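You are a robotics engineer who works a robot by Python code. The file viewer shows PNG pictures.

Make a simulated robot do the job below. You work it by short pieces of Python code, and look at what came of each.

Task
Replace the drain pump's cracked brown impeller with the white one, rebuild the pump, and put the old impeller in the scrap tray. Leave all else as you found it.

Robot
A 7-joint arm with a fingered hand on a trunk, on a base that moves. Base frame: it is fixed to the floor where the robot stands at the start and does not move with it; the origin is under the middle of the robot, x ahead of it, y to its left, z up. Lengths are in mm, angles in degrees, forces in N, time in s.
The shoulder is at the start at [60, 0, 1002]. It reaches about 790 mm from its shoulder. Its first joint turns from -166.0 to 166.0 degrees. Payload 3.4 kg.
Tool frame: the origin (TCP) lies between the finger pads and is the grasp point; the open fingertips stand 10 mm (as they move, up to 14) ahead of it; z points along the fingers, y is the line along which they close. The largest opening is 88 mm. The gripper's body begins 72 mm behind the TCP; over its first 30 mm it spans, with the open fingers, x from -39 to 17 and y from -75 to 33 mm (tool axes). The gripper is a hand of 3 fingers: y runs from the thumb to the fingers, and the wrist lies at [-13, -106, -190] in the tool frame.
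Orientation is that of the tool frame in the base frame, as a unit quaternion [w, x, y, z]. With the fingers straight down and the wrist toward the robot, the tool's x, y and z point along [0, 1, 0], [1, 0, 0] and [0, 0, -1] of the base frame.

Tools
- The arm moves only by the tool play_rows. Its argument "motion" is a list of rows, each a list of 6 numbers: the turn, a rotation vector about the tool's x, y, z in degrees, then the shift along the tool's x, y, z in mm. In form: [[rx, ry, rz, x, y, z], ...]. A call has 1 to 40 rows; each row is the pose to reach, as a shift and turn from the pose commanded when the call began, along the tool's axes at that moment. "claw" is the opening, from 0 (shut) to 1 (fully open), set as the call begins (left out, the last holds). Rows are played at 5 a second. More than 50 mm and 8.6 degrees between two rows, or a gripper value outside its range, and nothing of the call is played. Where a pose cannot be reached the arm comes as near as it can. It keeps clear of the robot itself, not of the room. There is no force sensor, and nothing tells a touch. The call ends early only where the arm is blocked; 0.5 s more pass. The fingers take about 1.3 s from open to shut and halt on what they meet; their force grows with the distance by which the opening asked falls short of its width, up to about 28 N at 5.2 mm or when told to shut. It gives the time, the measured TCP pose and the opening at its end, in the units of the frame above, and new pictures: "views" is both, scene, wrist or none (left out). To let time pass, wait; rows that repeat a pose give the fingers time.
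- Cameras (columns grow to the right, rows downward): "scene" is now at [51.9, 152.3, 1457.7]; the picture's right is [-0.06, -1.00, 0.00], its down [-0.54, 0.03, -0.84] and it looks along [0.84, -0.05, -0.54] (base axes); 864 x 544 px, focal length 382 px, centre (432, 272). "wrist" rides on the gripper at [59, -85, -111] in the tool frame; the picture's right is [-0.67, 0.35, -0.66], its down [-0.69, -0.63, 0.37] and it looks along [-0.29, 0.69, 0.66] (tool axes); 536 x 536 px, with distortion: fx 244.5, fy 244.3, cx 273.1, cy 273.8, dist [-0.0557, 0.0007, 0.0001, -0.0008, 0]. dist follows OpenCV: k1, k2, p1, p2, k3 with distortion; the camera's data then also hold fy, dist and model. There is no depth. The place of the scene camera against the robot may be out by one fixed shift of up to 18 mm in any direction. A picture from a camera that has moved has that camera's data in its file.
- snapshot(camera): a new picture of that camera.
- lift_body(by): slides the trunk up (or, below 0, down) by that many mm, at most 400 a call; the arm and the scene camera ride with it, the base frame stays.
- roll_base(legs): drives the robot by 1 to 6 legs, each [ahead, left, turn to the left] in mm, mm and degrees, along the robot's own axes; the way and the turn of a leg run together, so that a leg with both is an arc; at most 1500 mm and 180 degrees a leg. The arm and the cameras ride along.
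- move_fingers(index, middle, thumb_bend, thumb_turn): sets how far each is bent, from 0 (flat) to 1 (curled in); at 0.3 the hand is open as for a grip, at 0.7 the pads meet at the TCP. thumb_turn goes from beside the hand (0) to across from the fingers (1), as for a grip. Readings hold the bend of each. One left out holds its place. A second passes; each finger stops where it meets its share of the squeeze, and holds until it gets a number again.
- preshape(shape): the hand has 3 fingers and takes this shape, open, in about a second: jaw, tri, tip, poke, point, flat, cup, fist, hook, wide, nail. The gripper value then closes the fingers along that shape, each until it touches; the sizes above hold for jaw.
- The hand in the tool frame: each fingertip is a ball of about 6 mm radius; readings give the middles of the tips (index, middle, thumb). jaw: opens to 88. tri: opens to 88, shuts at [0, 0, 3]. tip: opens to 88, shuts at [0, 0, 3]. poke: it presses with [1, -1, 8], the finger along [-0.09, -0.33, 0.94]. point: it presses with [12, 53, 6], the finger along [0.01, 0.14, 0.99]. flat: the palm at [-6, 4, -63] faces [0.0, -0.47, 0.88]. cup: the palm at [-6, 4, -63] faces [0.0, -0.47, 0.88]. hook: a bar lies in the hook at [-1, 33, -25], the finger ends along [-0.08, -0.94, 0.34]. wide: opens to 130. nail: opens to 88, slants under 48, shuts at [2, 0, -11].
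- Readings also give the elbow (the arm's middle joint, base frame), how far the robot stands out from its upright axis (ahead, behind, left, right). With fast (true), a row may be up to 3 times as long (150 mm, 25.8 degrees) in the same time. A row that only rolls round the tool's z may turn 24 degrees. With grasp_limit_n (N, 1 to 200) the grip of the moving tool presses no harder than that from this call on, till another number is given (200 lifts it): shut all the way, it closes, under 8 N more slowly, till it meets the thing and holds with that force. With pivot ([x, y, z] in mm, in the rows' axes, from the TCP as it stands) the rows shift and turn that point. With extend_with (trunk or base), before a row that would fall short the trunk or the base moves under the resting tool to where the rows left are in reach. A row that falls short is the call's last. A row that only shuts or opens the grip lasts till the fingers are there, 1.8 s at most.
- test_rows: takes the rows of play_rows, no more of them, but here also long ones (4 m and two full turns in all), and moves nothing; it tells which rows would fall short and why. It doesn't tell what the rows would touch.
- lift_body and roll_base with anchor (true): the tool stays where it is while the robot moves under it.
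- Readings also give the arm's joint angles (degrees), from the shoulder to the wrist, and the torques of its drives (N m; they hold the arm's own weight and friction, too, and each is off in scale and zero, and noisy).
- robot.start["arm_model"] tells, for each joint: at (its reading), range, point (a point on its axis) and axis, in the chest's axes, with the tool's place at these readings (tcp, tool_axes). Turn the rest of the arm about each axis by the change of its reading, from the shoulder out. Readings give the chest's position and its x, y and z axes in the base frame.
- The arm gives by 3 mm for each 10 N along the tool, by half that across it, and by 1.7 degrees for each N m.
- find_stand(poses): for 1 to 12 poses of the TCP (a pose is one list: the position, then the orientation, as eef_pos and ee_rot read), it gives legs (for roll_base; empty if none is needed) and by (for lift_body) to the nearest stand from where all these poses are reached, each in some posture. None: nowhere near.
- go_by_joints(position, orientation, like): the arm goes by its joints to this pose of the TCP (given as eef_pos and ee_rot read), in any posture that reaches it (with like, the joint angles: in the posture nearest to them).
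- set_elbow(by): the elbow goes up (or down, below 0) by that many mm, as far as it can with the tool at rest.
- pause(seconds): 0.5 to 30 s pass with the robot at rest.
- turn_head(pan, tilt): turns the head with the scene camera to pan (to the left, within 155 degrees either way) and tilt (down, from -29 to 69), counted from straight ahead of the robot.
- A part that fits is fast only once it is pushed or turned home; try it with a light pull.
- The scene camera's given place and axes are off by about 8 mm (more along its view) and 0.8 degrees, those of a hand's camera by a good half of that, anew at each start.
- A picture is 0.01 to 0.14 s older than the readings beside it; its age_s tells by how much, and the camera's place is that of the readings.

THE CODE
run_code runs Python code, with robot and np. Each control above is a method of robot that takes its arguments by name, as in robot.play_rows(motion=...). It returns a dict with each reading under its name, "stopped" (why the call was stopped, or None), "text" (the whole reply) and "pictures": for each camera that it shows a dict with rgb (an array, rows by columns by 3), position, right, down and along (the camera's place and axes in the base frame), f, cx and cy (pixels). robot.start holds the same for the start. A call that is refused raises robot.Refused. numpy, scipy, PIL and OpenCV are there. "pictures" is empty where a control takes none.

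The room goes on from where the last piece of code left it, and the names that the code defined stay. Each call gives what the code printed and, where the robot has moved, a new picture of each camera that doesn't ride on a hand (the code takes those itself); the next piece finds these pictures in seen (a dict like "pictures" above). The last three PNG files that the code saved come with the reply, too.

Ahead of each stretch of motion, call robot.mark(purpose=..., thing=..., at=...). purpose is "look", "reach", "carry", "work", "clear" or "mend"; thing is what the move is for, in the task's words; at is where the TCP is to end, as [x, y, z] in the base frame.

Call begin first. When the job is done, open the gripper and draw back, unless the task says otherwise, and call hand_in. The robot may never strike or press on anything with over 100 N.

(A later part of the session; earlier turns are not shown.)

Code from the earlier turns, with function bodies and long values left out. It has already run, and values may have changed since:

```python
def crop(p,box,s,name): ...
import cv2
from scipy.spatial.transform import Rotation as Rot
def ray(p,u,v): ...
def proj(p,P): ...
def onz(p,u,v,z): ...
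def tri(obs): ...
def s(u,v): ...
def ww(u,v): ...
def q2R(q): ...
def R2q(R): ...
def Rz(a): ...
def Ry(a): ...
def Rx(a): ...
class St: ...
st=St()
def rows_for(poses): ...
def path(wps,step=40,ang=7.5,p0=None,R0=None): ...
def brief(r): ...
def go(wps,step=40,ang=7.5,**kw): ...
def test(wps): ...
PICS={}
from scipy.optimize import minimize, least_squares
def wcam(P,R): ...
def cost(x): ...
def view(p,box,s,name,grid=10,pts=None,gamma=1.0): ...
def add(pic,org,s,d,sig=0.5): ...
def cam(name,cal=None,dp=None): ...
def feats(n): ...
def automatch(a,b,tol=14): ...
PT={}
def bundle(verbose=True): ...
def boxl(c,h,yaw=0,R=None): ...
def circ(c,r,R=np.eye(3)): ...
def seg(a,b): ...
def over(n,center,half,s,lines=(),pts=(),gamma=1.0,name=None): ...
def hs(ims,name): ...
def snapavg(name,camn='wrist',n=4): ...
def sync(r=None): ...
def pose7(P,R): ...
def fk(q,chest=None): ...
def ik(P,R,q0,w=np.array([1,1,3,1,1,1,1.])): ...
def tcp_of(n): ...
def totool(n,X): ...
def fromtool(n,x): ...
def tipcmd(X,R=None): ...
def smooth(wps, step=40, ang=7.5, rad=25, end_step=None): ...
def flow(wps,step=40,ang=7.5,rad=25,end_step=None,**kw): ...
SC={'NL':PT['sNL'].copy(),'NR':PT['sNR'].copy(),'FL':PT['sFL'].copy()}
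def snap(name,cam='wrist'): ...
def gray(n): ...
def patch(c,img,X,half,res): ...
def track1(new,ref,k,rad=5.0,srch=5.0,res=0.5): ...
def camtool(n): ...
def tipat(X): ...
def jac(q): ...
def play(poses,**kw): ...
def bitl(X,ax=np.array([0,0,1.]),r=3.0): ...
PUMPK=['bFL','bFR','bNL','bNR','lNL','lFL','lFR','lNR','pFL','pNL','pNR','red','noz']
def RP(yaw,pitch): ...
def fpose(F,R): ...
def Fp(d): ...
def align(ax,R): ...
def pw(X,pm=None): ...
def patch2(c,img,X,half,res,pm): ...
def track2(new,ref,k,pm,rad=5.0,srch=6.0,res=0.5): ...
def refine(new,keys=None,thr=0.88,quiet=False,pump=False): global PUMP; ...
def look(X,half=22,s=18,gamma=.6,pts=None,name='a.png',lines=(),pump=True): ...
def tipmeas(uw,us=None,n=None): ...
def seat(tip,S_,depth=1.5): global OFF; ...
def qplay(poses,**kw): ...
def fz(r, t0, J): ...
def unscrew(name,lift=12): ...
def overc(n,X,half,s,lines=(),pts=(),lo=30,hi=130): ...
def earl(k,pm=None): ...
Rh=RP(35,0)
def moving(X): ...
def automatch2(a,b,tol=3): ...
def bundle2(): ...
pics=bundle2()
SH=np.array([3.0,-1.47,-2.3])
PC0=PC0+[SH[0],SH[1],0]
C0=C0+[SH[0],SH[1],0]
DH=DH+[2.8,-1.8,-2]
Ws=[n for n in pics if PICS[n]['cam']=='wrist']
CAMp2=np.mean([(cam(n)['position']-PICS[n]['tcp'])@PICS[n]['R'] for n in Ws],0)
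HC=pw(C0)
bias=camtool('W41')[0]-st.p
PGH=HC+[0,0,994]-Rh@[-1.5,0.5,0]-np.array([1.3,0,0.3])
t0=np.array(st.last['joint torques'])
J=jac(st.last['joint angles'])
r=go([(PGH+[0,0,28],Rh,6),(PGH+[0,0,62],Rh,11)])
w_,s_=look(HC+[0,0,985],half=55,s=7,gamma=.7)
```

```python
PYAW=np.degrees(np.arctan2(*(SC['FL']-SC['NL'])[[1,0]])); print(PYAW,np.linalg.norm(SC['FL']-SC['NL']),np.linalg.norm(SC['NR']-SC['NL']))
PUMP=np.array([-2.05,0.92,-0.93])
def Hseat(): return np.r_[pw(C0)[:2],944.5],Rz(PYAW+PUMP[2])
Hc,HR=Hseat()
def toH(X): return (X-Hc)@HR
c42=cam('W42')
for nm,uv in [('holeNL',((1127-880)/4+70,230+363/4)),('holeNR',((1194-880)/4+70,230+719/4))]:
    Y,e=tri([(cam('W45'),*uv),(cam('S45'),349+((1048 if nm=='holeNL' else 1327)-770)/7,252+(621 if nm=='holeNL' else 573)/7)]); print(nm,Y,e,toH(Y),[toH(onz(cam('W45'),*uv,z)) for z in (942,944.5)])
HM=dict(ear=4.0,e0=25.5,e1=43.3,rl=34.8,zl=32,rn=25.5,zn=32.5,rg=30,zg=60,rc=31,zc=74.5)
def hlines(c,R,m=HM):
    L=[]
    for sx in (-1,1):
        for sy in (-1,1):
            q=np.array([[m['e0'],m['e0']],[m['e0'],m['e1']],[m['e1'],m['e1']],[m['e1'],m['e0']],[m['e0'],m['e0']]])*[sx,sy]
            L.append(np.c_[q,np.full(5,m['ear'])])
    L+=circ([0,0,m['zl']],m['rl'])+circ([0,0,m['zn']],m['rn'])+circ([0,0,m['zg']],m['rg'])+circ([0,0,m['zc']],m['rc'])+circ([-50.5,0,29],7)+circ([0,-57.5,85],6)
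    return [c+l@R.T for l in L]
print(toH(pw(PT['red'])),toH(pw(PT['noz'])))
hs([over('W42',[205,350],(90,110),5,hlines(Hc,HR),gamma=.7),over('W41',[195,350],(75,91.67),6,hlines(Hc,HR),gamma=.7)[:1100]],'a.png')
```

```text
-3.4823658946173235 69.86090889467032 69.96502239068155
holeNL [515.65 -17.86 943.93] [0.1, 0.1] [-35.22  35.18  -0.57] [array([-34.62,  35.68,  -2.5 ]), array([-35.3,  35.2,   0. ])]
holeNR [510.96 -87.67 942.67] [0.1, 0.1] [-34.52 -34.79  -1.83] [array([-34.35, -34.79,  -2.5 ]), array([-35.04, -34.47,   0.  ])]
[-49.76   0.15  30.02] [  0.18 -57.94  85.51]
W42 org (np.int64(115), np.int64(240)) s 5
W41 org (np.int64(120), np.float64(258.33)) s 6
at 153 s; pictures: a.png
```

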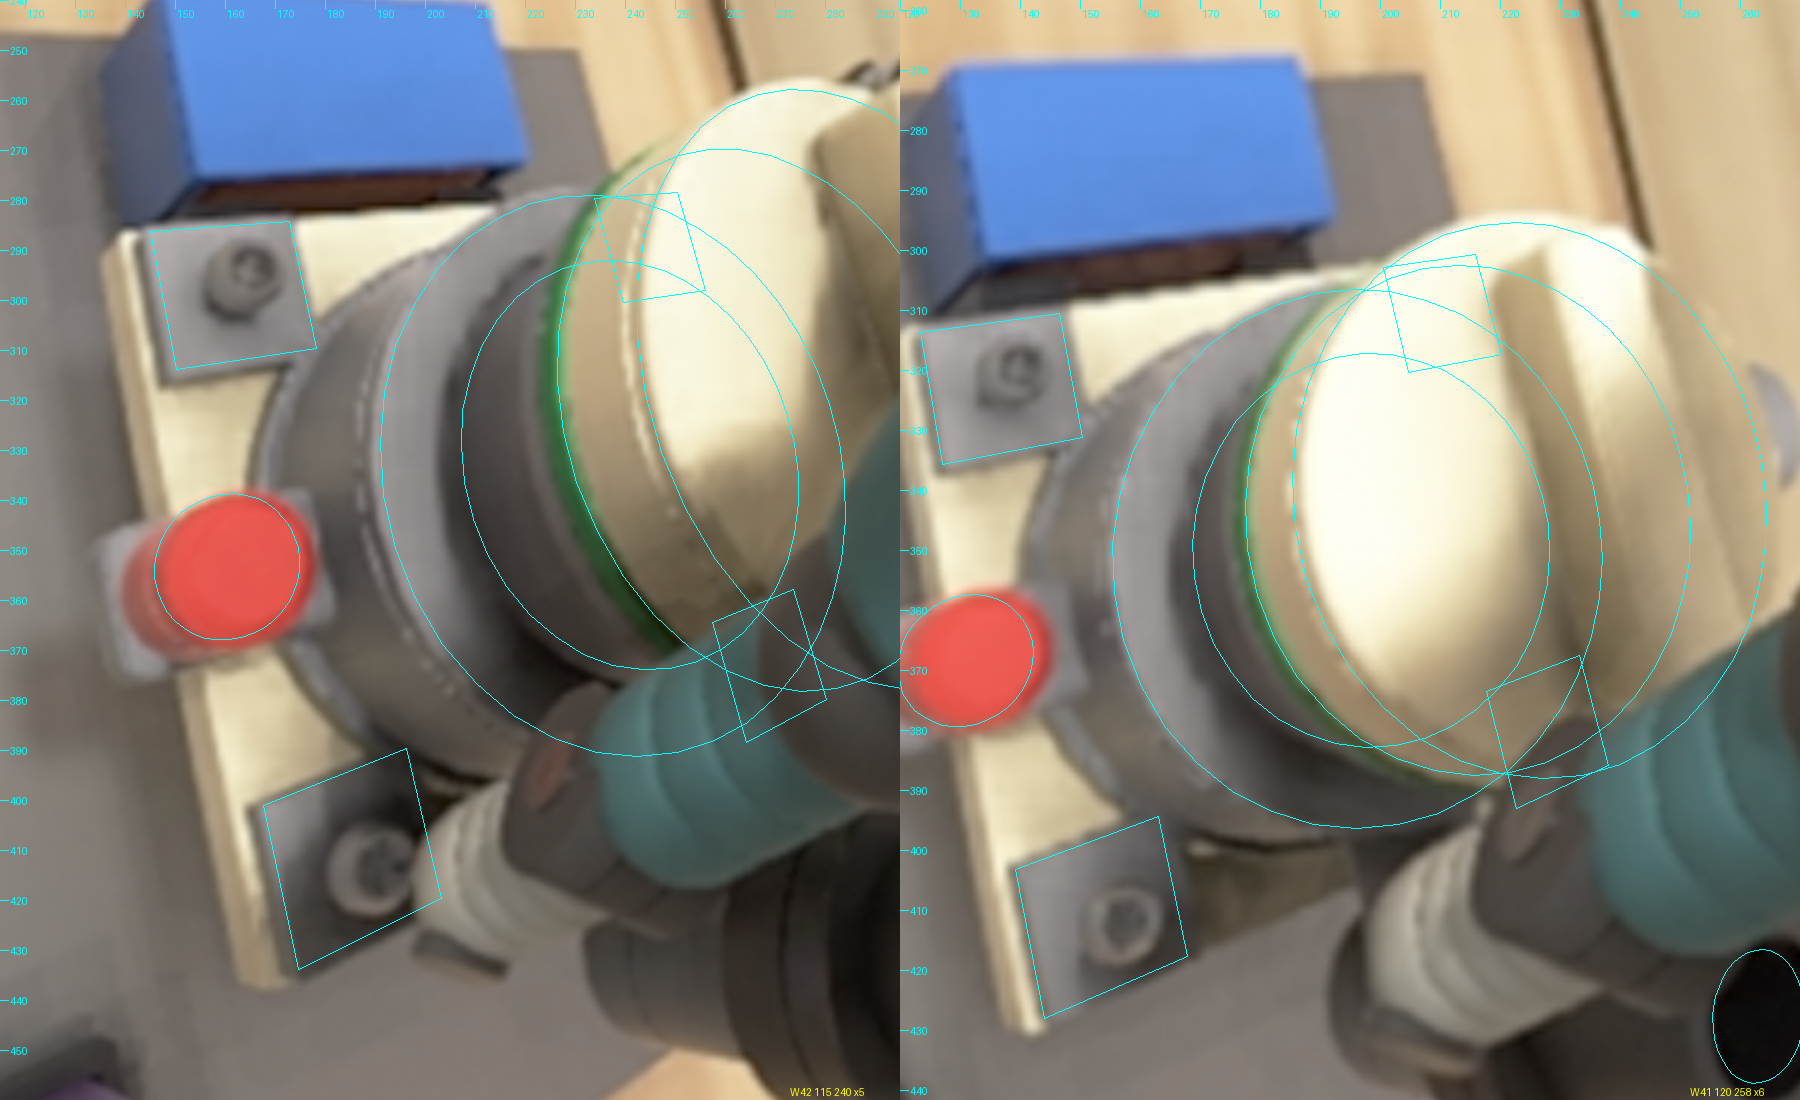

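```python
from scipy.ndimage import map_coordinates, gaussian_filter
HF=[((150,231),4),((290,221),4),((176,369),4),((264,805),4),((299,969),4),((165,300),4),((280,885),4),
    ((175,505),30),((235,490),30),((315,545),30),((270,635),30),((160,590),30),((100,540),12),((125,685),12),
    ((620,175),60),((578,235),60),((558,350),60),((575,470),60),((680,185),74.5),((643,280),74.5),((655,400),74.5),
    ((400,280),31),((362,430),31),((375,560),31),((420,660),31),((490,270),32.5),((440,390),32.5),((455,520),32.5),((800,80),74.5),((812,145),88)]
Hc42,HR42=Hseat()
FE=[]
for (x,y),z in HF:
    uv=np.array([115+x/5,240+y/5]); X=onz(cam('W42'),*uv,944.5+z); FE.append(((X-Hc42)@HR42,uv))
def hfit(n,c0,R0,srch=14,half=6):
    cn=cam(n); A=gray('W42'); B=gray(n); maps=[]
    for xh,uv in FE:
        T=cv2.getRectSubPix(A,(2*half+1,)*2,tuple(float(v) for v in uv)); p=proj(cn,c0+R0@xh).round()
        I=cv2.getRectSubPix(B,(2*(half+srch)+1,)*2,tuple(float(v) for v in p))
        maps.append((p,np.clip(cv2.matchTemplate(I,T,cv2.TM_CCOEFF_NORMED),0,1)**3))
    XH=np.array([f[0] for f in FE]); piv=np.array([-20,0,30.])
    def pose(x):
        R=Rot.from_rotvec(x[3:],degrees=True).as_matrix()@R0; return c0+R0@piv+x[:3]-R@piv,R
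    x=np.zeros(6)
    for sg in (3,1.5,0):
        ms=[(p,gaussian_filter(m,sg) if sg else m) for p,m in maps]
        def f(x):
            c,R=pose(x); uv=proj(cn,c+XH@R.T)
            return -sum(map_coordinates(m,[[u[1]-p[1]+srch],[u[0]-p[0]+srch]],order=1,mode='constant')[0] for (p,m),u in zip(ms,uv))+1e-3*x@x
        x=minimize(f,x,method='Powell',options=dict(xtol=1e-2,ftol=1e-5)).x
    c,R=pose(x); print(n,'score',round(-f(x)/len(FE),2),'centre',c,'rel seat',c-Hseat()[0],'rot rel seat',Rot.from_matrix(R@Hseat()[1].T).as_rotvec(degrees=True))
    return c,R
for n in ('W42','W43','W44','W45'):
    c,R=hfit(n,Hc42+camtool(n)[0]-camtool('W42')[0],HR42)
hs([over('W45',[205,350],(90,110),5,hlines(c,R),gamma=.7),over('S45',[408,300],(45,55),10,hlines(c,R),gamma=.7)],'a.png')
```

```text
W42 score 0.98 centre [548.06 -55.64 944.5 ] rel seat [-0.  0.  0.] rot rel seat [-0. -0. -0.]
W43 score 0.75 centre [546.57 -56.18 944.48] rel seat [-1.49 -0.53 -0.02] rot rel seat [-0.73  2.15 -1.27]
W44 score 0.54 centre [545.38 -56.67 955.5 ] rel seat [-2.68 -1.03 11.  ] rot rel seat [-1.06  3.24 -2.66]
W45 score 0.32 centre [ 553.89  -53.63 1010.06] rel seat [ 5.83  2.01 65.56] rot rel seat [ 3.48 -6.87 -3.93]
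W45 org (np.int64(115), np.int64(240)) s 5
S45 org (np.int64(363), np.int64(245)) s 10
at 153 s; pictures: a.png
```

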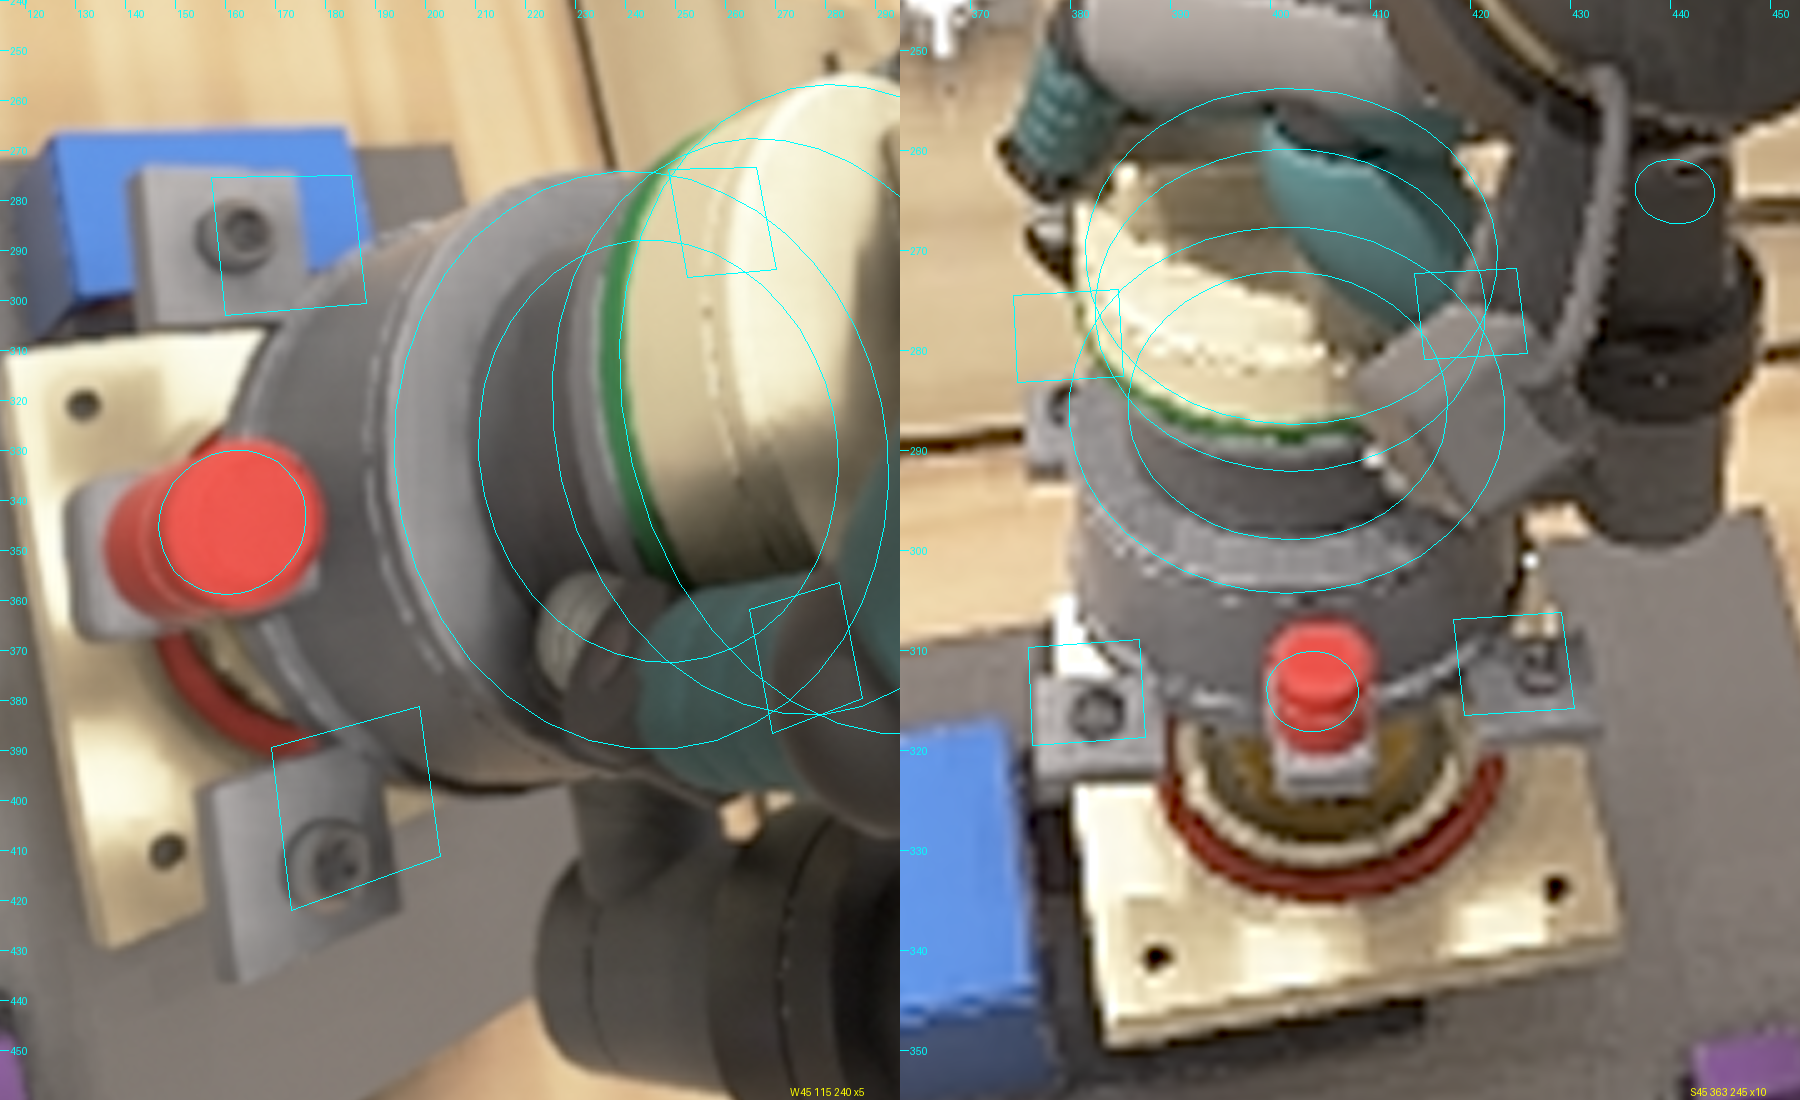

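```python
e0,e1=25.3,43.4
HP=dict(NLa=[-e1,e1,4],NLb=[-e0,e1,4],NLc=[-e1,e0,4],NRc=[-e1,-e0,4],NRa=[-e1,-e1,4],NRb=[-e0,-e1,4],FLb=[e0,e1,4],plug=[-49.8,0,30.3],noz=[0,-57.9,85.5])
def hman(obs,c0,R0,gask=None):
    def pose(x): return c0+x[:3],Rot.from_rotvec(x[3:],degrees=True).as_matrix()@R0
    def f(x):
        c,R=pose(x); out=[]
        for n,org,s,d in obs:
            for k,(a,b) in d.items():
                uv=np.array([org[0]+a/s,org[1]+b/s])
                if k in HP: out+=list((proj(cam(n),c+R@np.array(HP[k]))-uv)*(1 if PICS[n]['cam']=='wrist' else 1.5))
                else:
                    z,rr={'g':(60,GR),'c':(74.5,CR)}[k[0]]; o,dd=ray(cam(n),*uv); o=(o-c)@R; dd=dd@R; p=o+dd*(z-o[2])/dd[2]; out.append(np.hypot(*p[:2])-rr)
        return np.array(out)
    s=least_squares(f,np.zeros(6),loss='soft_l1'); c,R=pose(s.x)
    print('centre',c,'rel seat',c-Hseat()[0],'rot rel seat',Rot.from_matrix(R@Hseat()[1].T).as_rotvec(degrees=True),'res',np.round(s.fun,1)); return c,R
GR=np.mean([np.hypot(*f[0][:2]) for f in FE[14:18]]); CR=np.mean([np.hypot(*f[0][:2]) for f in FE[18:21]]); print(GR,CR,[f[0].round(1) for f in FE[:5]])
c45,R45=hman([('W45',(115,240),5,dict(NLa=(143,165),NLb=(296,176),NLc=(152,324),NRc=(214,795),NRa=(241,981),NRb=(402,911),plug=(241,515),g1=(655,200),g2=(627,300),g3=(630,420),g4=(665,535),c1=(770,130),c2=(727,250),c3=(735,390))),
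  ('S45',(363,245),10,dict(NLa=(140,763),NLc=(258,756),NRa=(697,716),FLb=(130,462),plug=(420,660)))],Hc42+[0,0,62],HR42)
hs([over('W45',[205,350],(90,110),5,hlines(c45,R45),gamma=.7),over('S45',[408,300],(45,55),10,hlines(c45,R45),gamma=.7)],'a.png')
```

```text
30.451539588152038 29.95221590128917 [array([-43.4,  43.3,   4. ]), array([-25.4,  43.3,   4. ]), array([-43.3,  25.6,   4. ]), array([-43.2, -25.5,   4. ]), array([-43.3, -43.2,   4. ])]
centre [ 542.23  -53.81 1010.85] rel seat [-5.83  1.84 66.35] rot rel seat [ 2.31  6.59 -3.44] res [ 0.3  0.2 -1.3 -0.4  1.6 -1.2  0.5 -0.   0.2  0.3 -0.9  0.2  0.8  0.5 -1.1 -1.4 -1.1 -0.8 -0.1  0.8  1.4  0.2  1.1  0.1  0.4  0.1 -0.   0.1 -0.6
 -0.4 -0. ]
W45 org (np.int64(115), np.int64(240)) s 5
S45 org (np.int64(363), np.int64(245)) s 10
at 153 s; pictures: a.png
```

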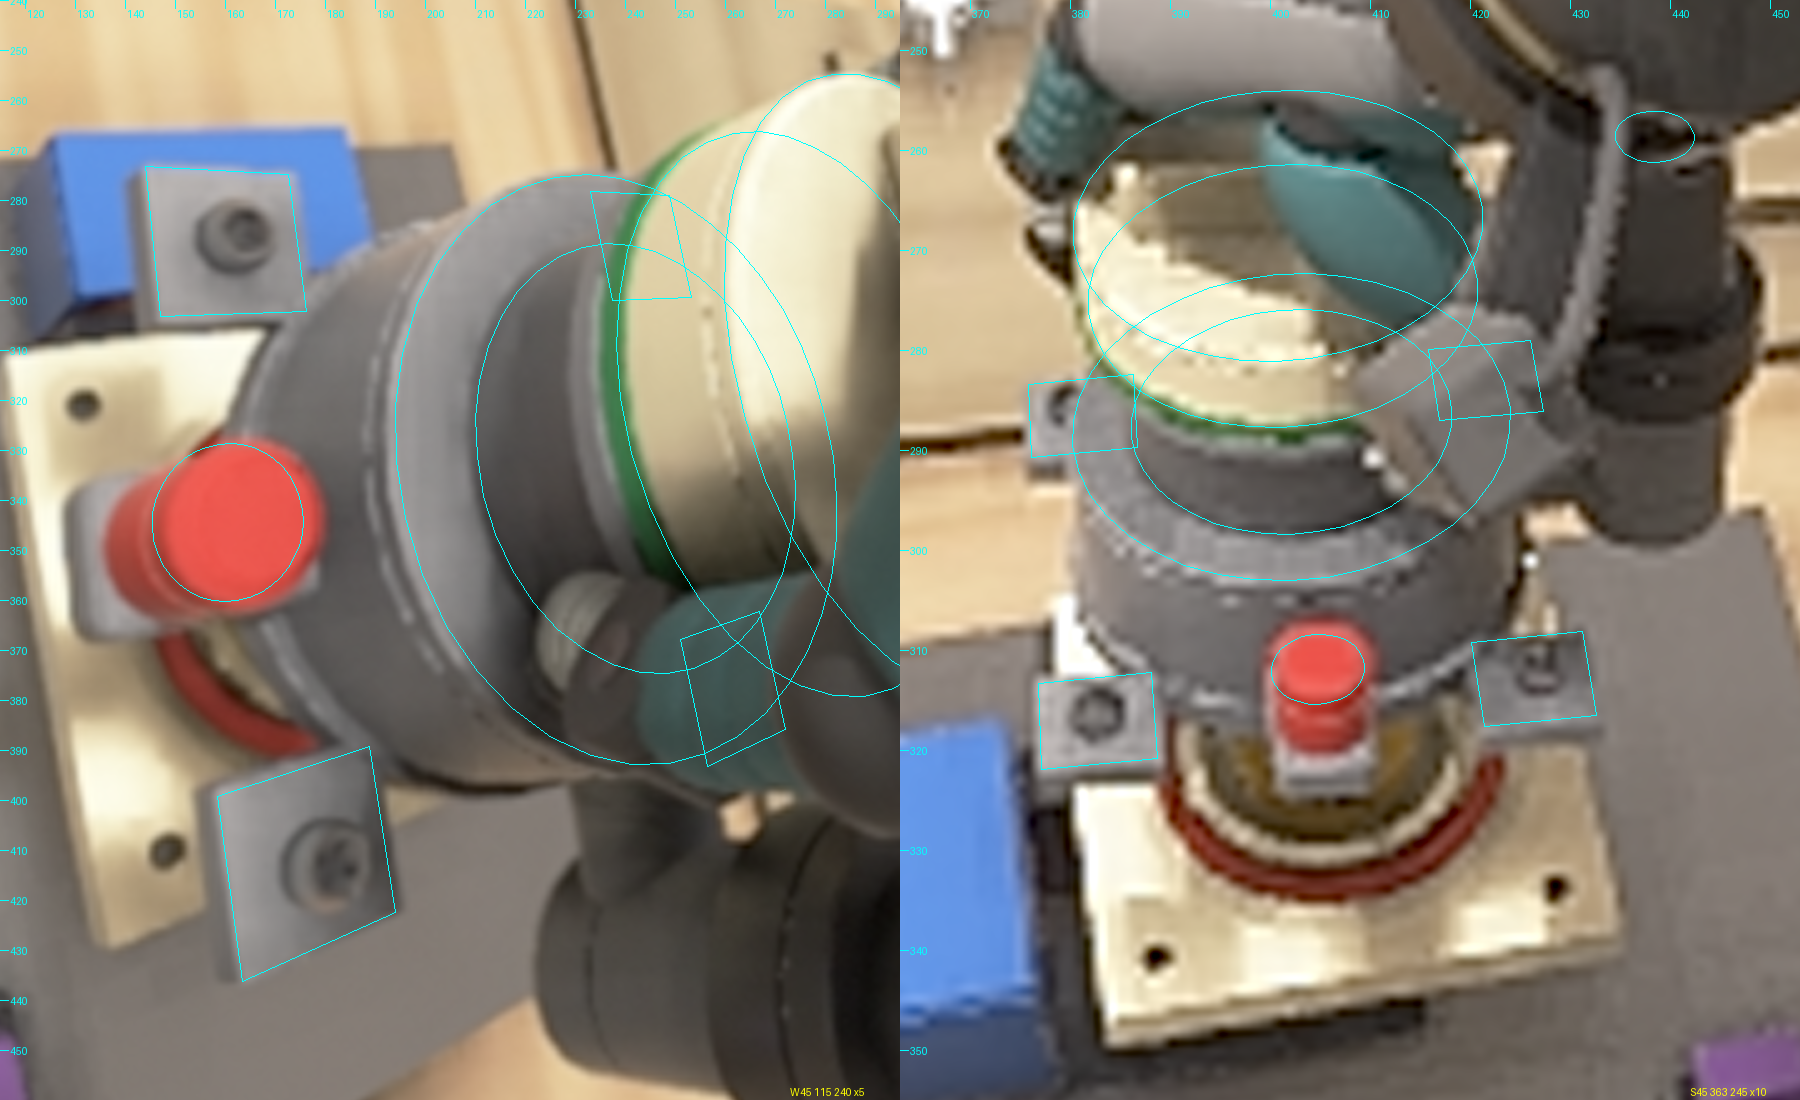

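```python
def inhand(c,R): return (st.R.T@(c-st.p),st.R.T@R)
def hand_for(c,R,ih):
    Rt=R@ih[1].T; return (np.array(c,float)-Rt@ih[0],Rt)
IH=inhand(c45,R45)
RC=np.array([795,-159,893.2]); RR=Rz(-8)
wps=[hand_for([560,-56,1014],Rz(-7.5),IH),hand_for([700,-115,1000],RR,IH),hand_for(RC+[0,0,50],RR,IH),hand_for(RC+[0,0,14],RR,IH)]
print(wps[-1])
robot.mark(purpose='carry',thing='pump housing to the rails',at=list(hand_for(RC,RR,IH)[0]))
r=flow(wps,step=25,rad=40,end_step=6); print(r['fingertips'],r['joint angles'])
rl=seg([788.6,-69.6,893.2],[764.8,-242.2,893.2])+seg([826,-74.7,893.2],[801,-246.4,893.2])
w_,s_=look(RC+[0,0,40],name=None)
hs([over(w_,[205,350],(90,110),5,hlines(RC+[0,0,14],RR)+rl,gamma=.7),over(s_,RC+[0,0,40],(45,55),10,hlines(RC+[0,0,14],RR)+rl,gamma=.7)],'a.png')
```

```text
(array([ 793.32, -158.08,  952.16]), array([[-0.57,  0.82,  0.11],
       [ 0.82,  0.57, -0.04],
       [-0.1 ,  0.07, -0.99]]))
t 157.1 pos [795.3, -157.8, 953.9] err [1.98 0.28 1.74] rot err [-0.18 -0.1   0.26] w 41.8 stopped None
   tq [0.16, -13.06, 1.88, -5.04, 0.51, -0.42, 0.05]
[[6.0, 32.4, 3.2], [-9.3, 29.2, 3.3], [0.6, -23.2, 0.9]] [22.0, 52.7, 21.1, 64.6, 17.4, 33.4, -62.8]
S46 n 15 med err 0.14
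PUMP [-2.02  0.82 -0.83]
W46 n 2 med err 0.26
tool by cam [ 794.29 -158.54  953.14] cmd [ 793.32 -158.08  952.16] diff [ 0.98 -0.47  0.99]
W46 org (np.float64(215.0), np.float64(309.0)) s 18
S46 org (np.float64(404.0), np.float64(203.0)) s 18
torques [0.16, -13.06, 1.88, -5.04, 0.51, -0.42, 0.05] tips [[6.0, 32.4, 3.2], [-9.3, 29.2, 3.3], [0.6, -23.2, 0.9]]
W46 org (np.int64(115), np.int64(240)) s 5
S46 org (np.float64(381.0), np.float64(170.0)) s 10
at 157 s; pictures: scene, a.png
```

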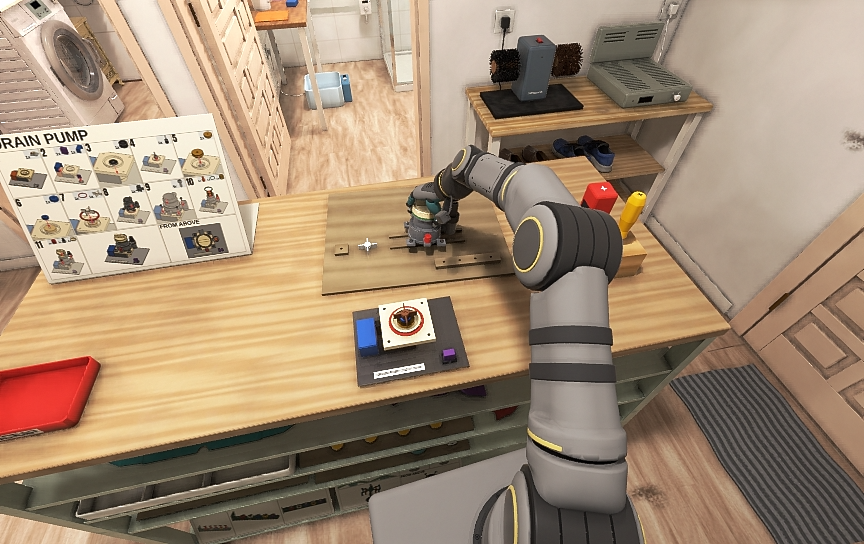

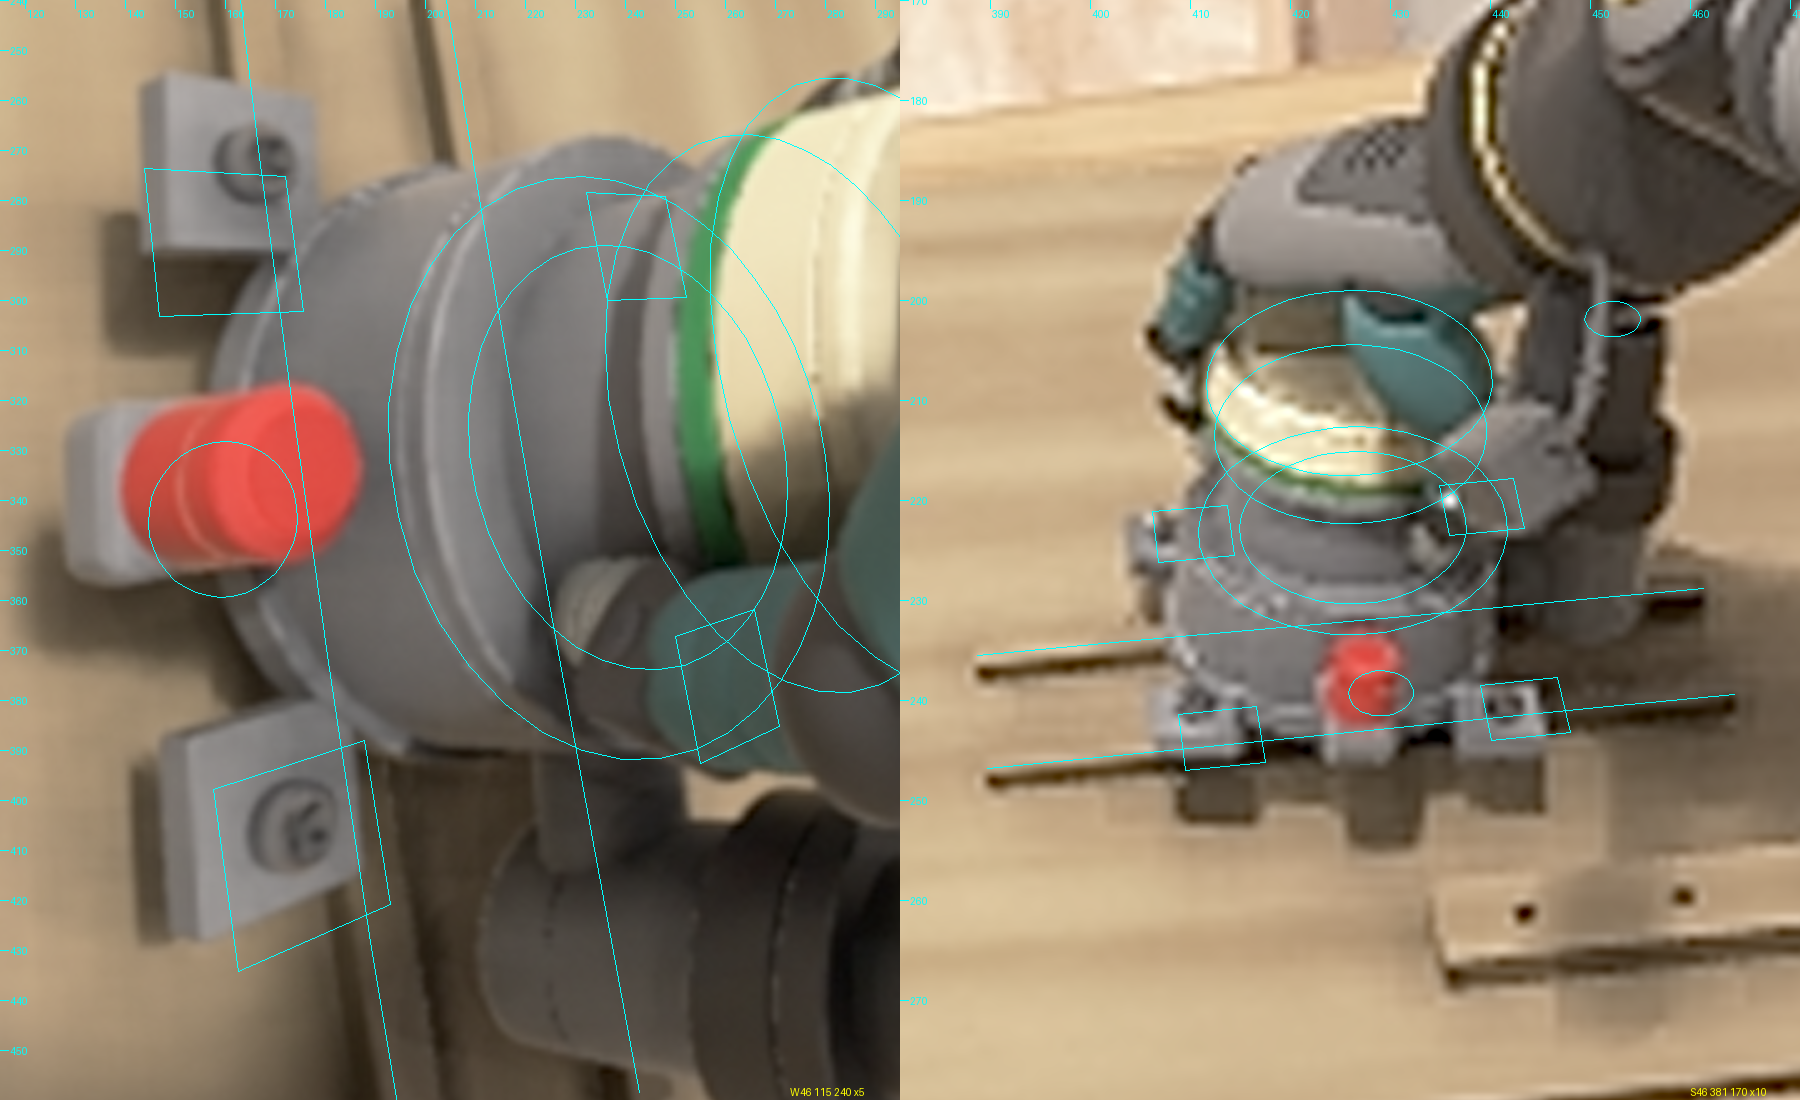

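```python
c46,R46=hman([('W46',(115,240),5,dict(NLa=(168,72),NLb=(316,94),NLc=(168,246),NRc=(186,740),NRa=(203,940),NRb=(364,880),plug=(303,467),g1=(740,165),g2=(713,260),g3=(714,400),g4=(740,535))),
  ('S46',(381,170),10,dict(NRa=(642,737),FLb=(230,558),plug=(466,666)))],RC+[0,0,14],RR)
print('rel rails',c46-RC,Rot.from_matrix(R46@RR.T).as_rotvec(degrees=True))
tips=fromtool('W46',np.array(st.last['fingertips'])); print('tips in housing frame',(tips-c46)@R46)
print('at 45',(fromtool('W45',PICS['W45']['tips'])-c45)@R45)
print('at 43',(fromtool('W43',PICS['W43']['tips'])-Hc42)@HR42)
hs([over('W46',[205,350],(90,110),5,hlines(c46,R46),pts=tips,gamma=.7),over('S46',RC+[0,0,40],(45,55),10,hlines(c46,R46),pts=tips,gamma=.7)],'a.png')
over('W46',[268,300],(268,236),2.5,gamma=.7,name='b.png');
```

```text
centre [ 789.9  -152.62  912.27] rel seat [241.81 -96.88 -32.23] rot rel seat [ 7.52  8.28 -4.4 ] res [ 0.2 -0.4 -1.6  0.6  1.  -2.1  1.6  1.   0.5  0.3 -1.6 -1.3 -1.  -0.3  0.6  0.1 -0.7 -0.4  1.3 -0.9  1.3  0.2  0.5 -2.7]
rel rails [-5.1   6.38 19.07] [ 7.78  8.03 -0.72]
tips in housing frame [[ 19.21  27.02  40.76]
 [ 27.01  14.09  44.81]
 [-17.01 -15.53  38.93]]
at 45 [[ 20.69  28.19  42.45]
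 [ 26.89  12.44  44.47]
 [-19.86 -18.62  41.63]]
at 43 [[ 23.31  27.85  46.45]
 [ 28.7   13.5   47.51]
 [-21.29 -16.47  49.48]]
W46 org (np.int64(115), np.int64(240)) s 5
S46 org (np.float64(381.0), np.float64(170.0)) s 10
W46 org (np.int64(0), np.int64(64)) s 2.5
at 157 s; pictures: a.png, b.png
```

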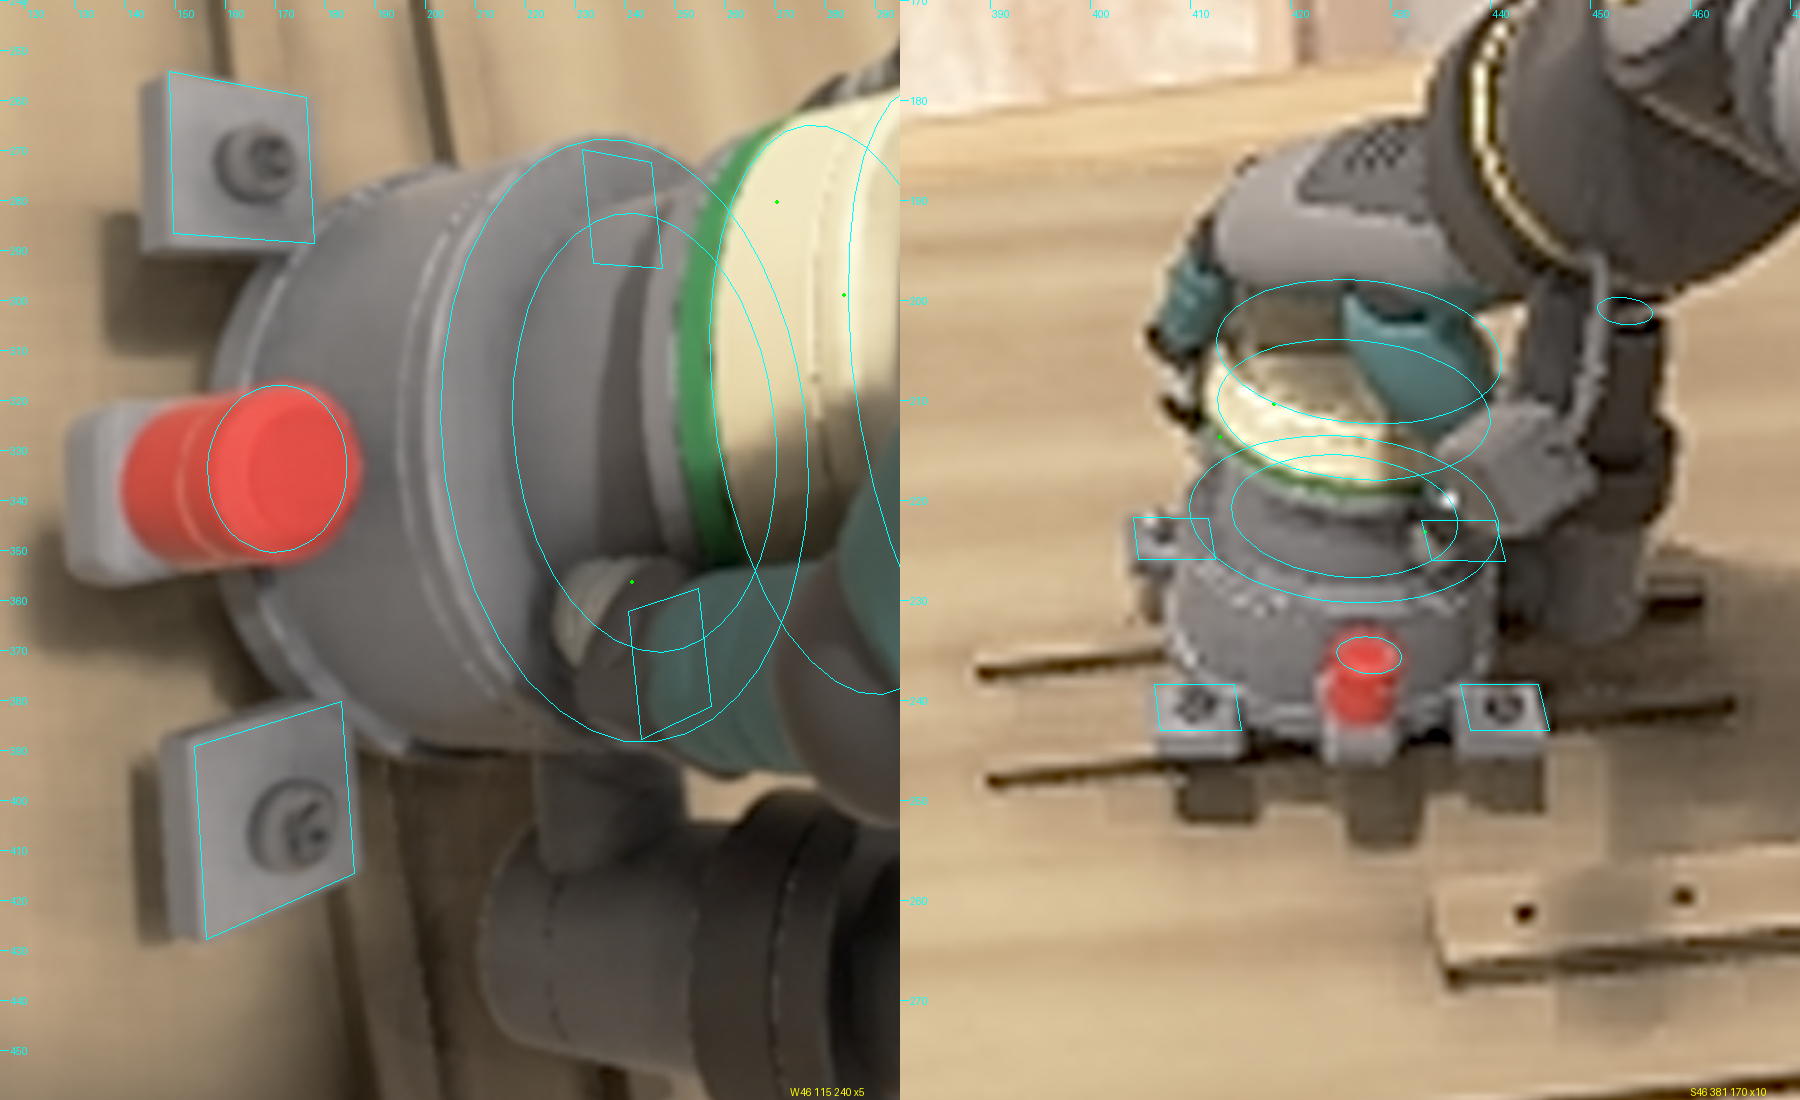

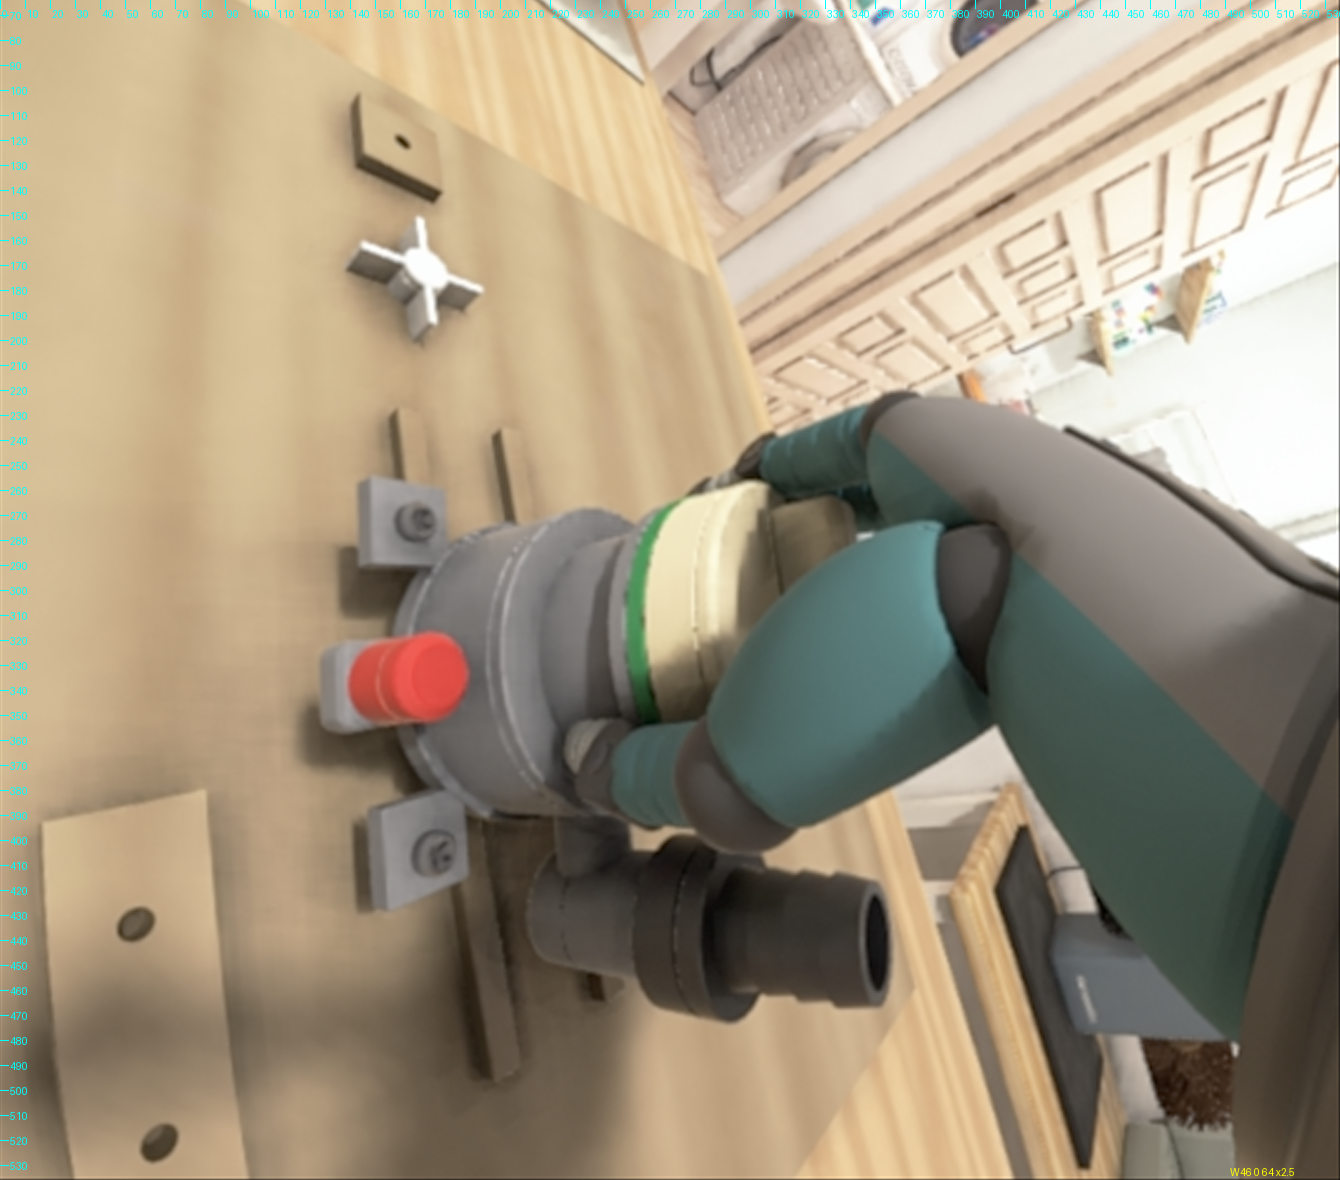

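```python
c46,R46=hman([('W46',(115,240),5,dict(NLa=(168,72),NLb=(316,94),NLc=(168,246),NRc=(186,740),NRa=(203,940),NRb=(364,880),plug=(303,467),g1=(740,165),g2=(713,260),g3=(714,400),g4=(740,535))),
  ('W46',(0,64),2.5,dict(noz=(875,935))),
  ('S46',(381,170),10,dict(NRa=(642,737),FLb=(230,558),plug=(466,666)))],RC+[0,0,14],RR)
print('rel rails',c46-RC,Rot.from_matrix(R46@RR.T).as_rotvec(degrees=True))
IH=inhand(c46,R46)
RC=np.array([794.5,-159,893.2])
wps=[hand_for(RC+[0,0,13],RR,IH),hand_for(RC+[0,0,7],RR,IH)]
robot.mark(purpose='carry',thing='pump housing onto the rails',at=list(hand_for(RC,RR,IH)[0]))
r=go(wps,step=6,ang=4); print(r['fingertips'],r['joint angles'])
w_,s_=look(RC+[0,0,40],name=None)
hs([over(w_,[235,350],(125,110),5,hlines(RC+[0,0,7],RR)+rl,gamma=.7),over(s_,RC+[0,0,40],(35,55),10,hlines(RC+[0,0,7],RR)+rl,gamma=.7)],'a.png')
```

```text
centre [ 790.03 -152.26  910.66] rel seat [241.95 -96.51 -33.84] rot rel seat [ 8.25  9.18 -4.22] res [ 0.3 -0.1 -1.9  0.8  1.  -1.9  1.1  0.6 -0.2 -0.5 -2.9 -2.1 -0.5  0.3  1.1  0.3 -0.9 -0.9  1.7 -0.2  1.1 -0.4  1.1  1.   0.6 -2.6]
rel rails [-4.97  6.74 17.46] [ 8.54  8.91 -0.54]
t 158.5 pos [793.8, -159.0, 943.2] err [ 2.5  -0.43  1.1 ] rot err [-0.24 -0.25 -0.14] w 42.3 stopped None
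   tq [0.2, -11.74, 2.04, -4.79, 0.26, -0.58, 0.06]
[[6.0, 32.4, 3.2], [-9.3, 29.2, 3.3], [1.0, -23.8, 1.2]] [23.5, 47.8, 23.7, 78.7, 15.9, 14.7, -69.4]
S47 n 15 med err 0.13
PUMP [-2.14  0.72 -0.88]
W47 n 2 med err 0.57
tool by cam [ 792.74 -158.61  942.49] cmd [ 791.3  -158.57  942.1 ] diff [ 1.44 -0.04  0.38]
W47 org (np.float64(226.0), np.float64(304.0)) s 18
S47 org (np.float64(404.0), np.float64(203.0)) s 18
torques [0.2, -11.74, 2.04, -4.79, 0.26, -0.58, 0.06] tips [[6.0, 32.4, 3.2], [-9.3, 29.2, 3.3], [1.0, -23.8, 1.2]]
W47 org (np.int64(110), np.int64(240)) s 5
S47 org (np.float64(391.0), np.float64(170.0)) s 10
at 159 s; pictures: scene, a.png
```

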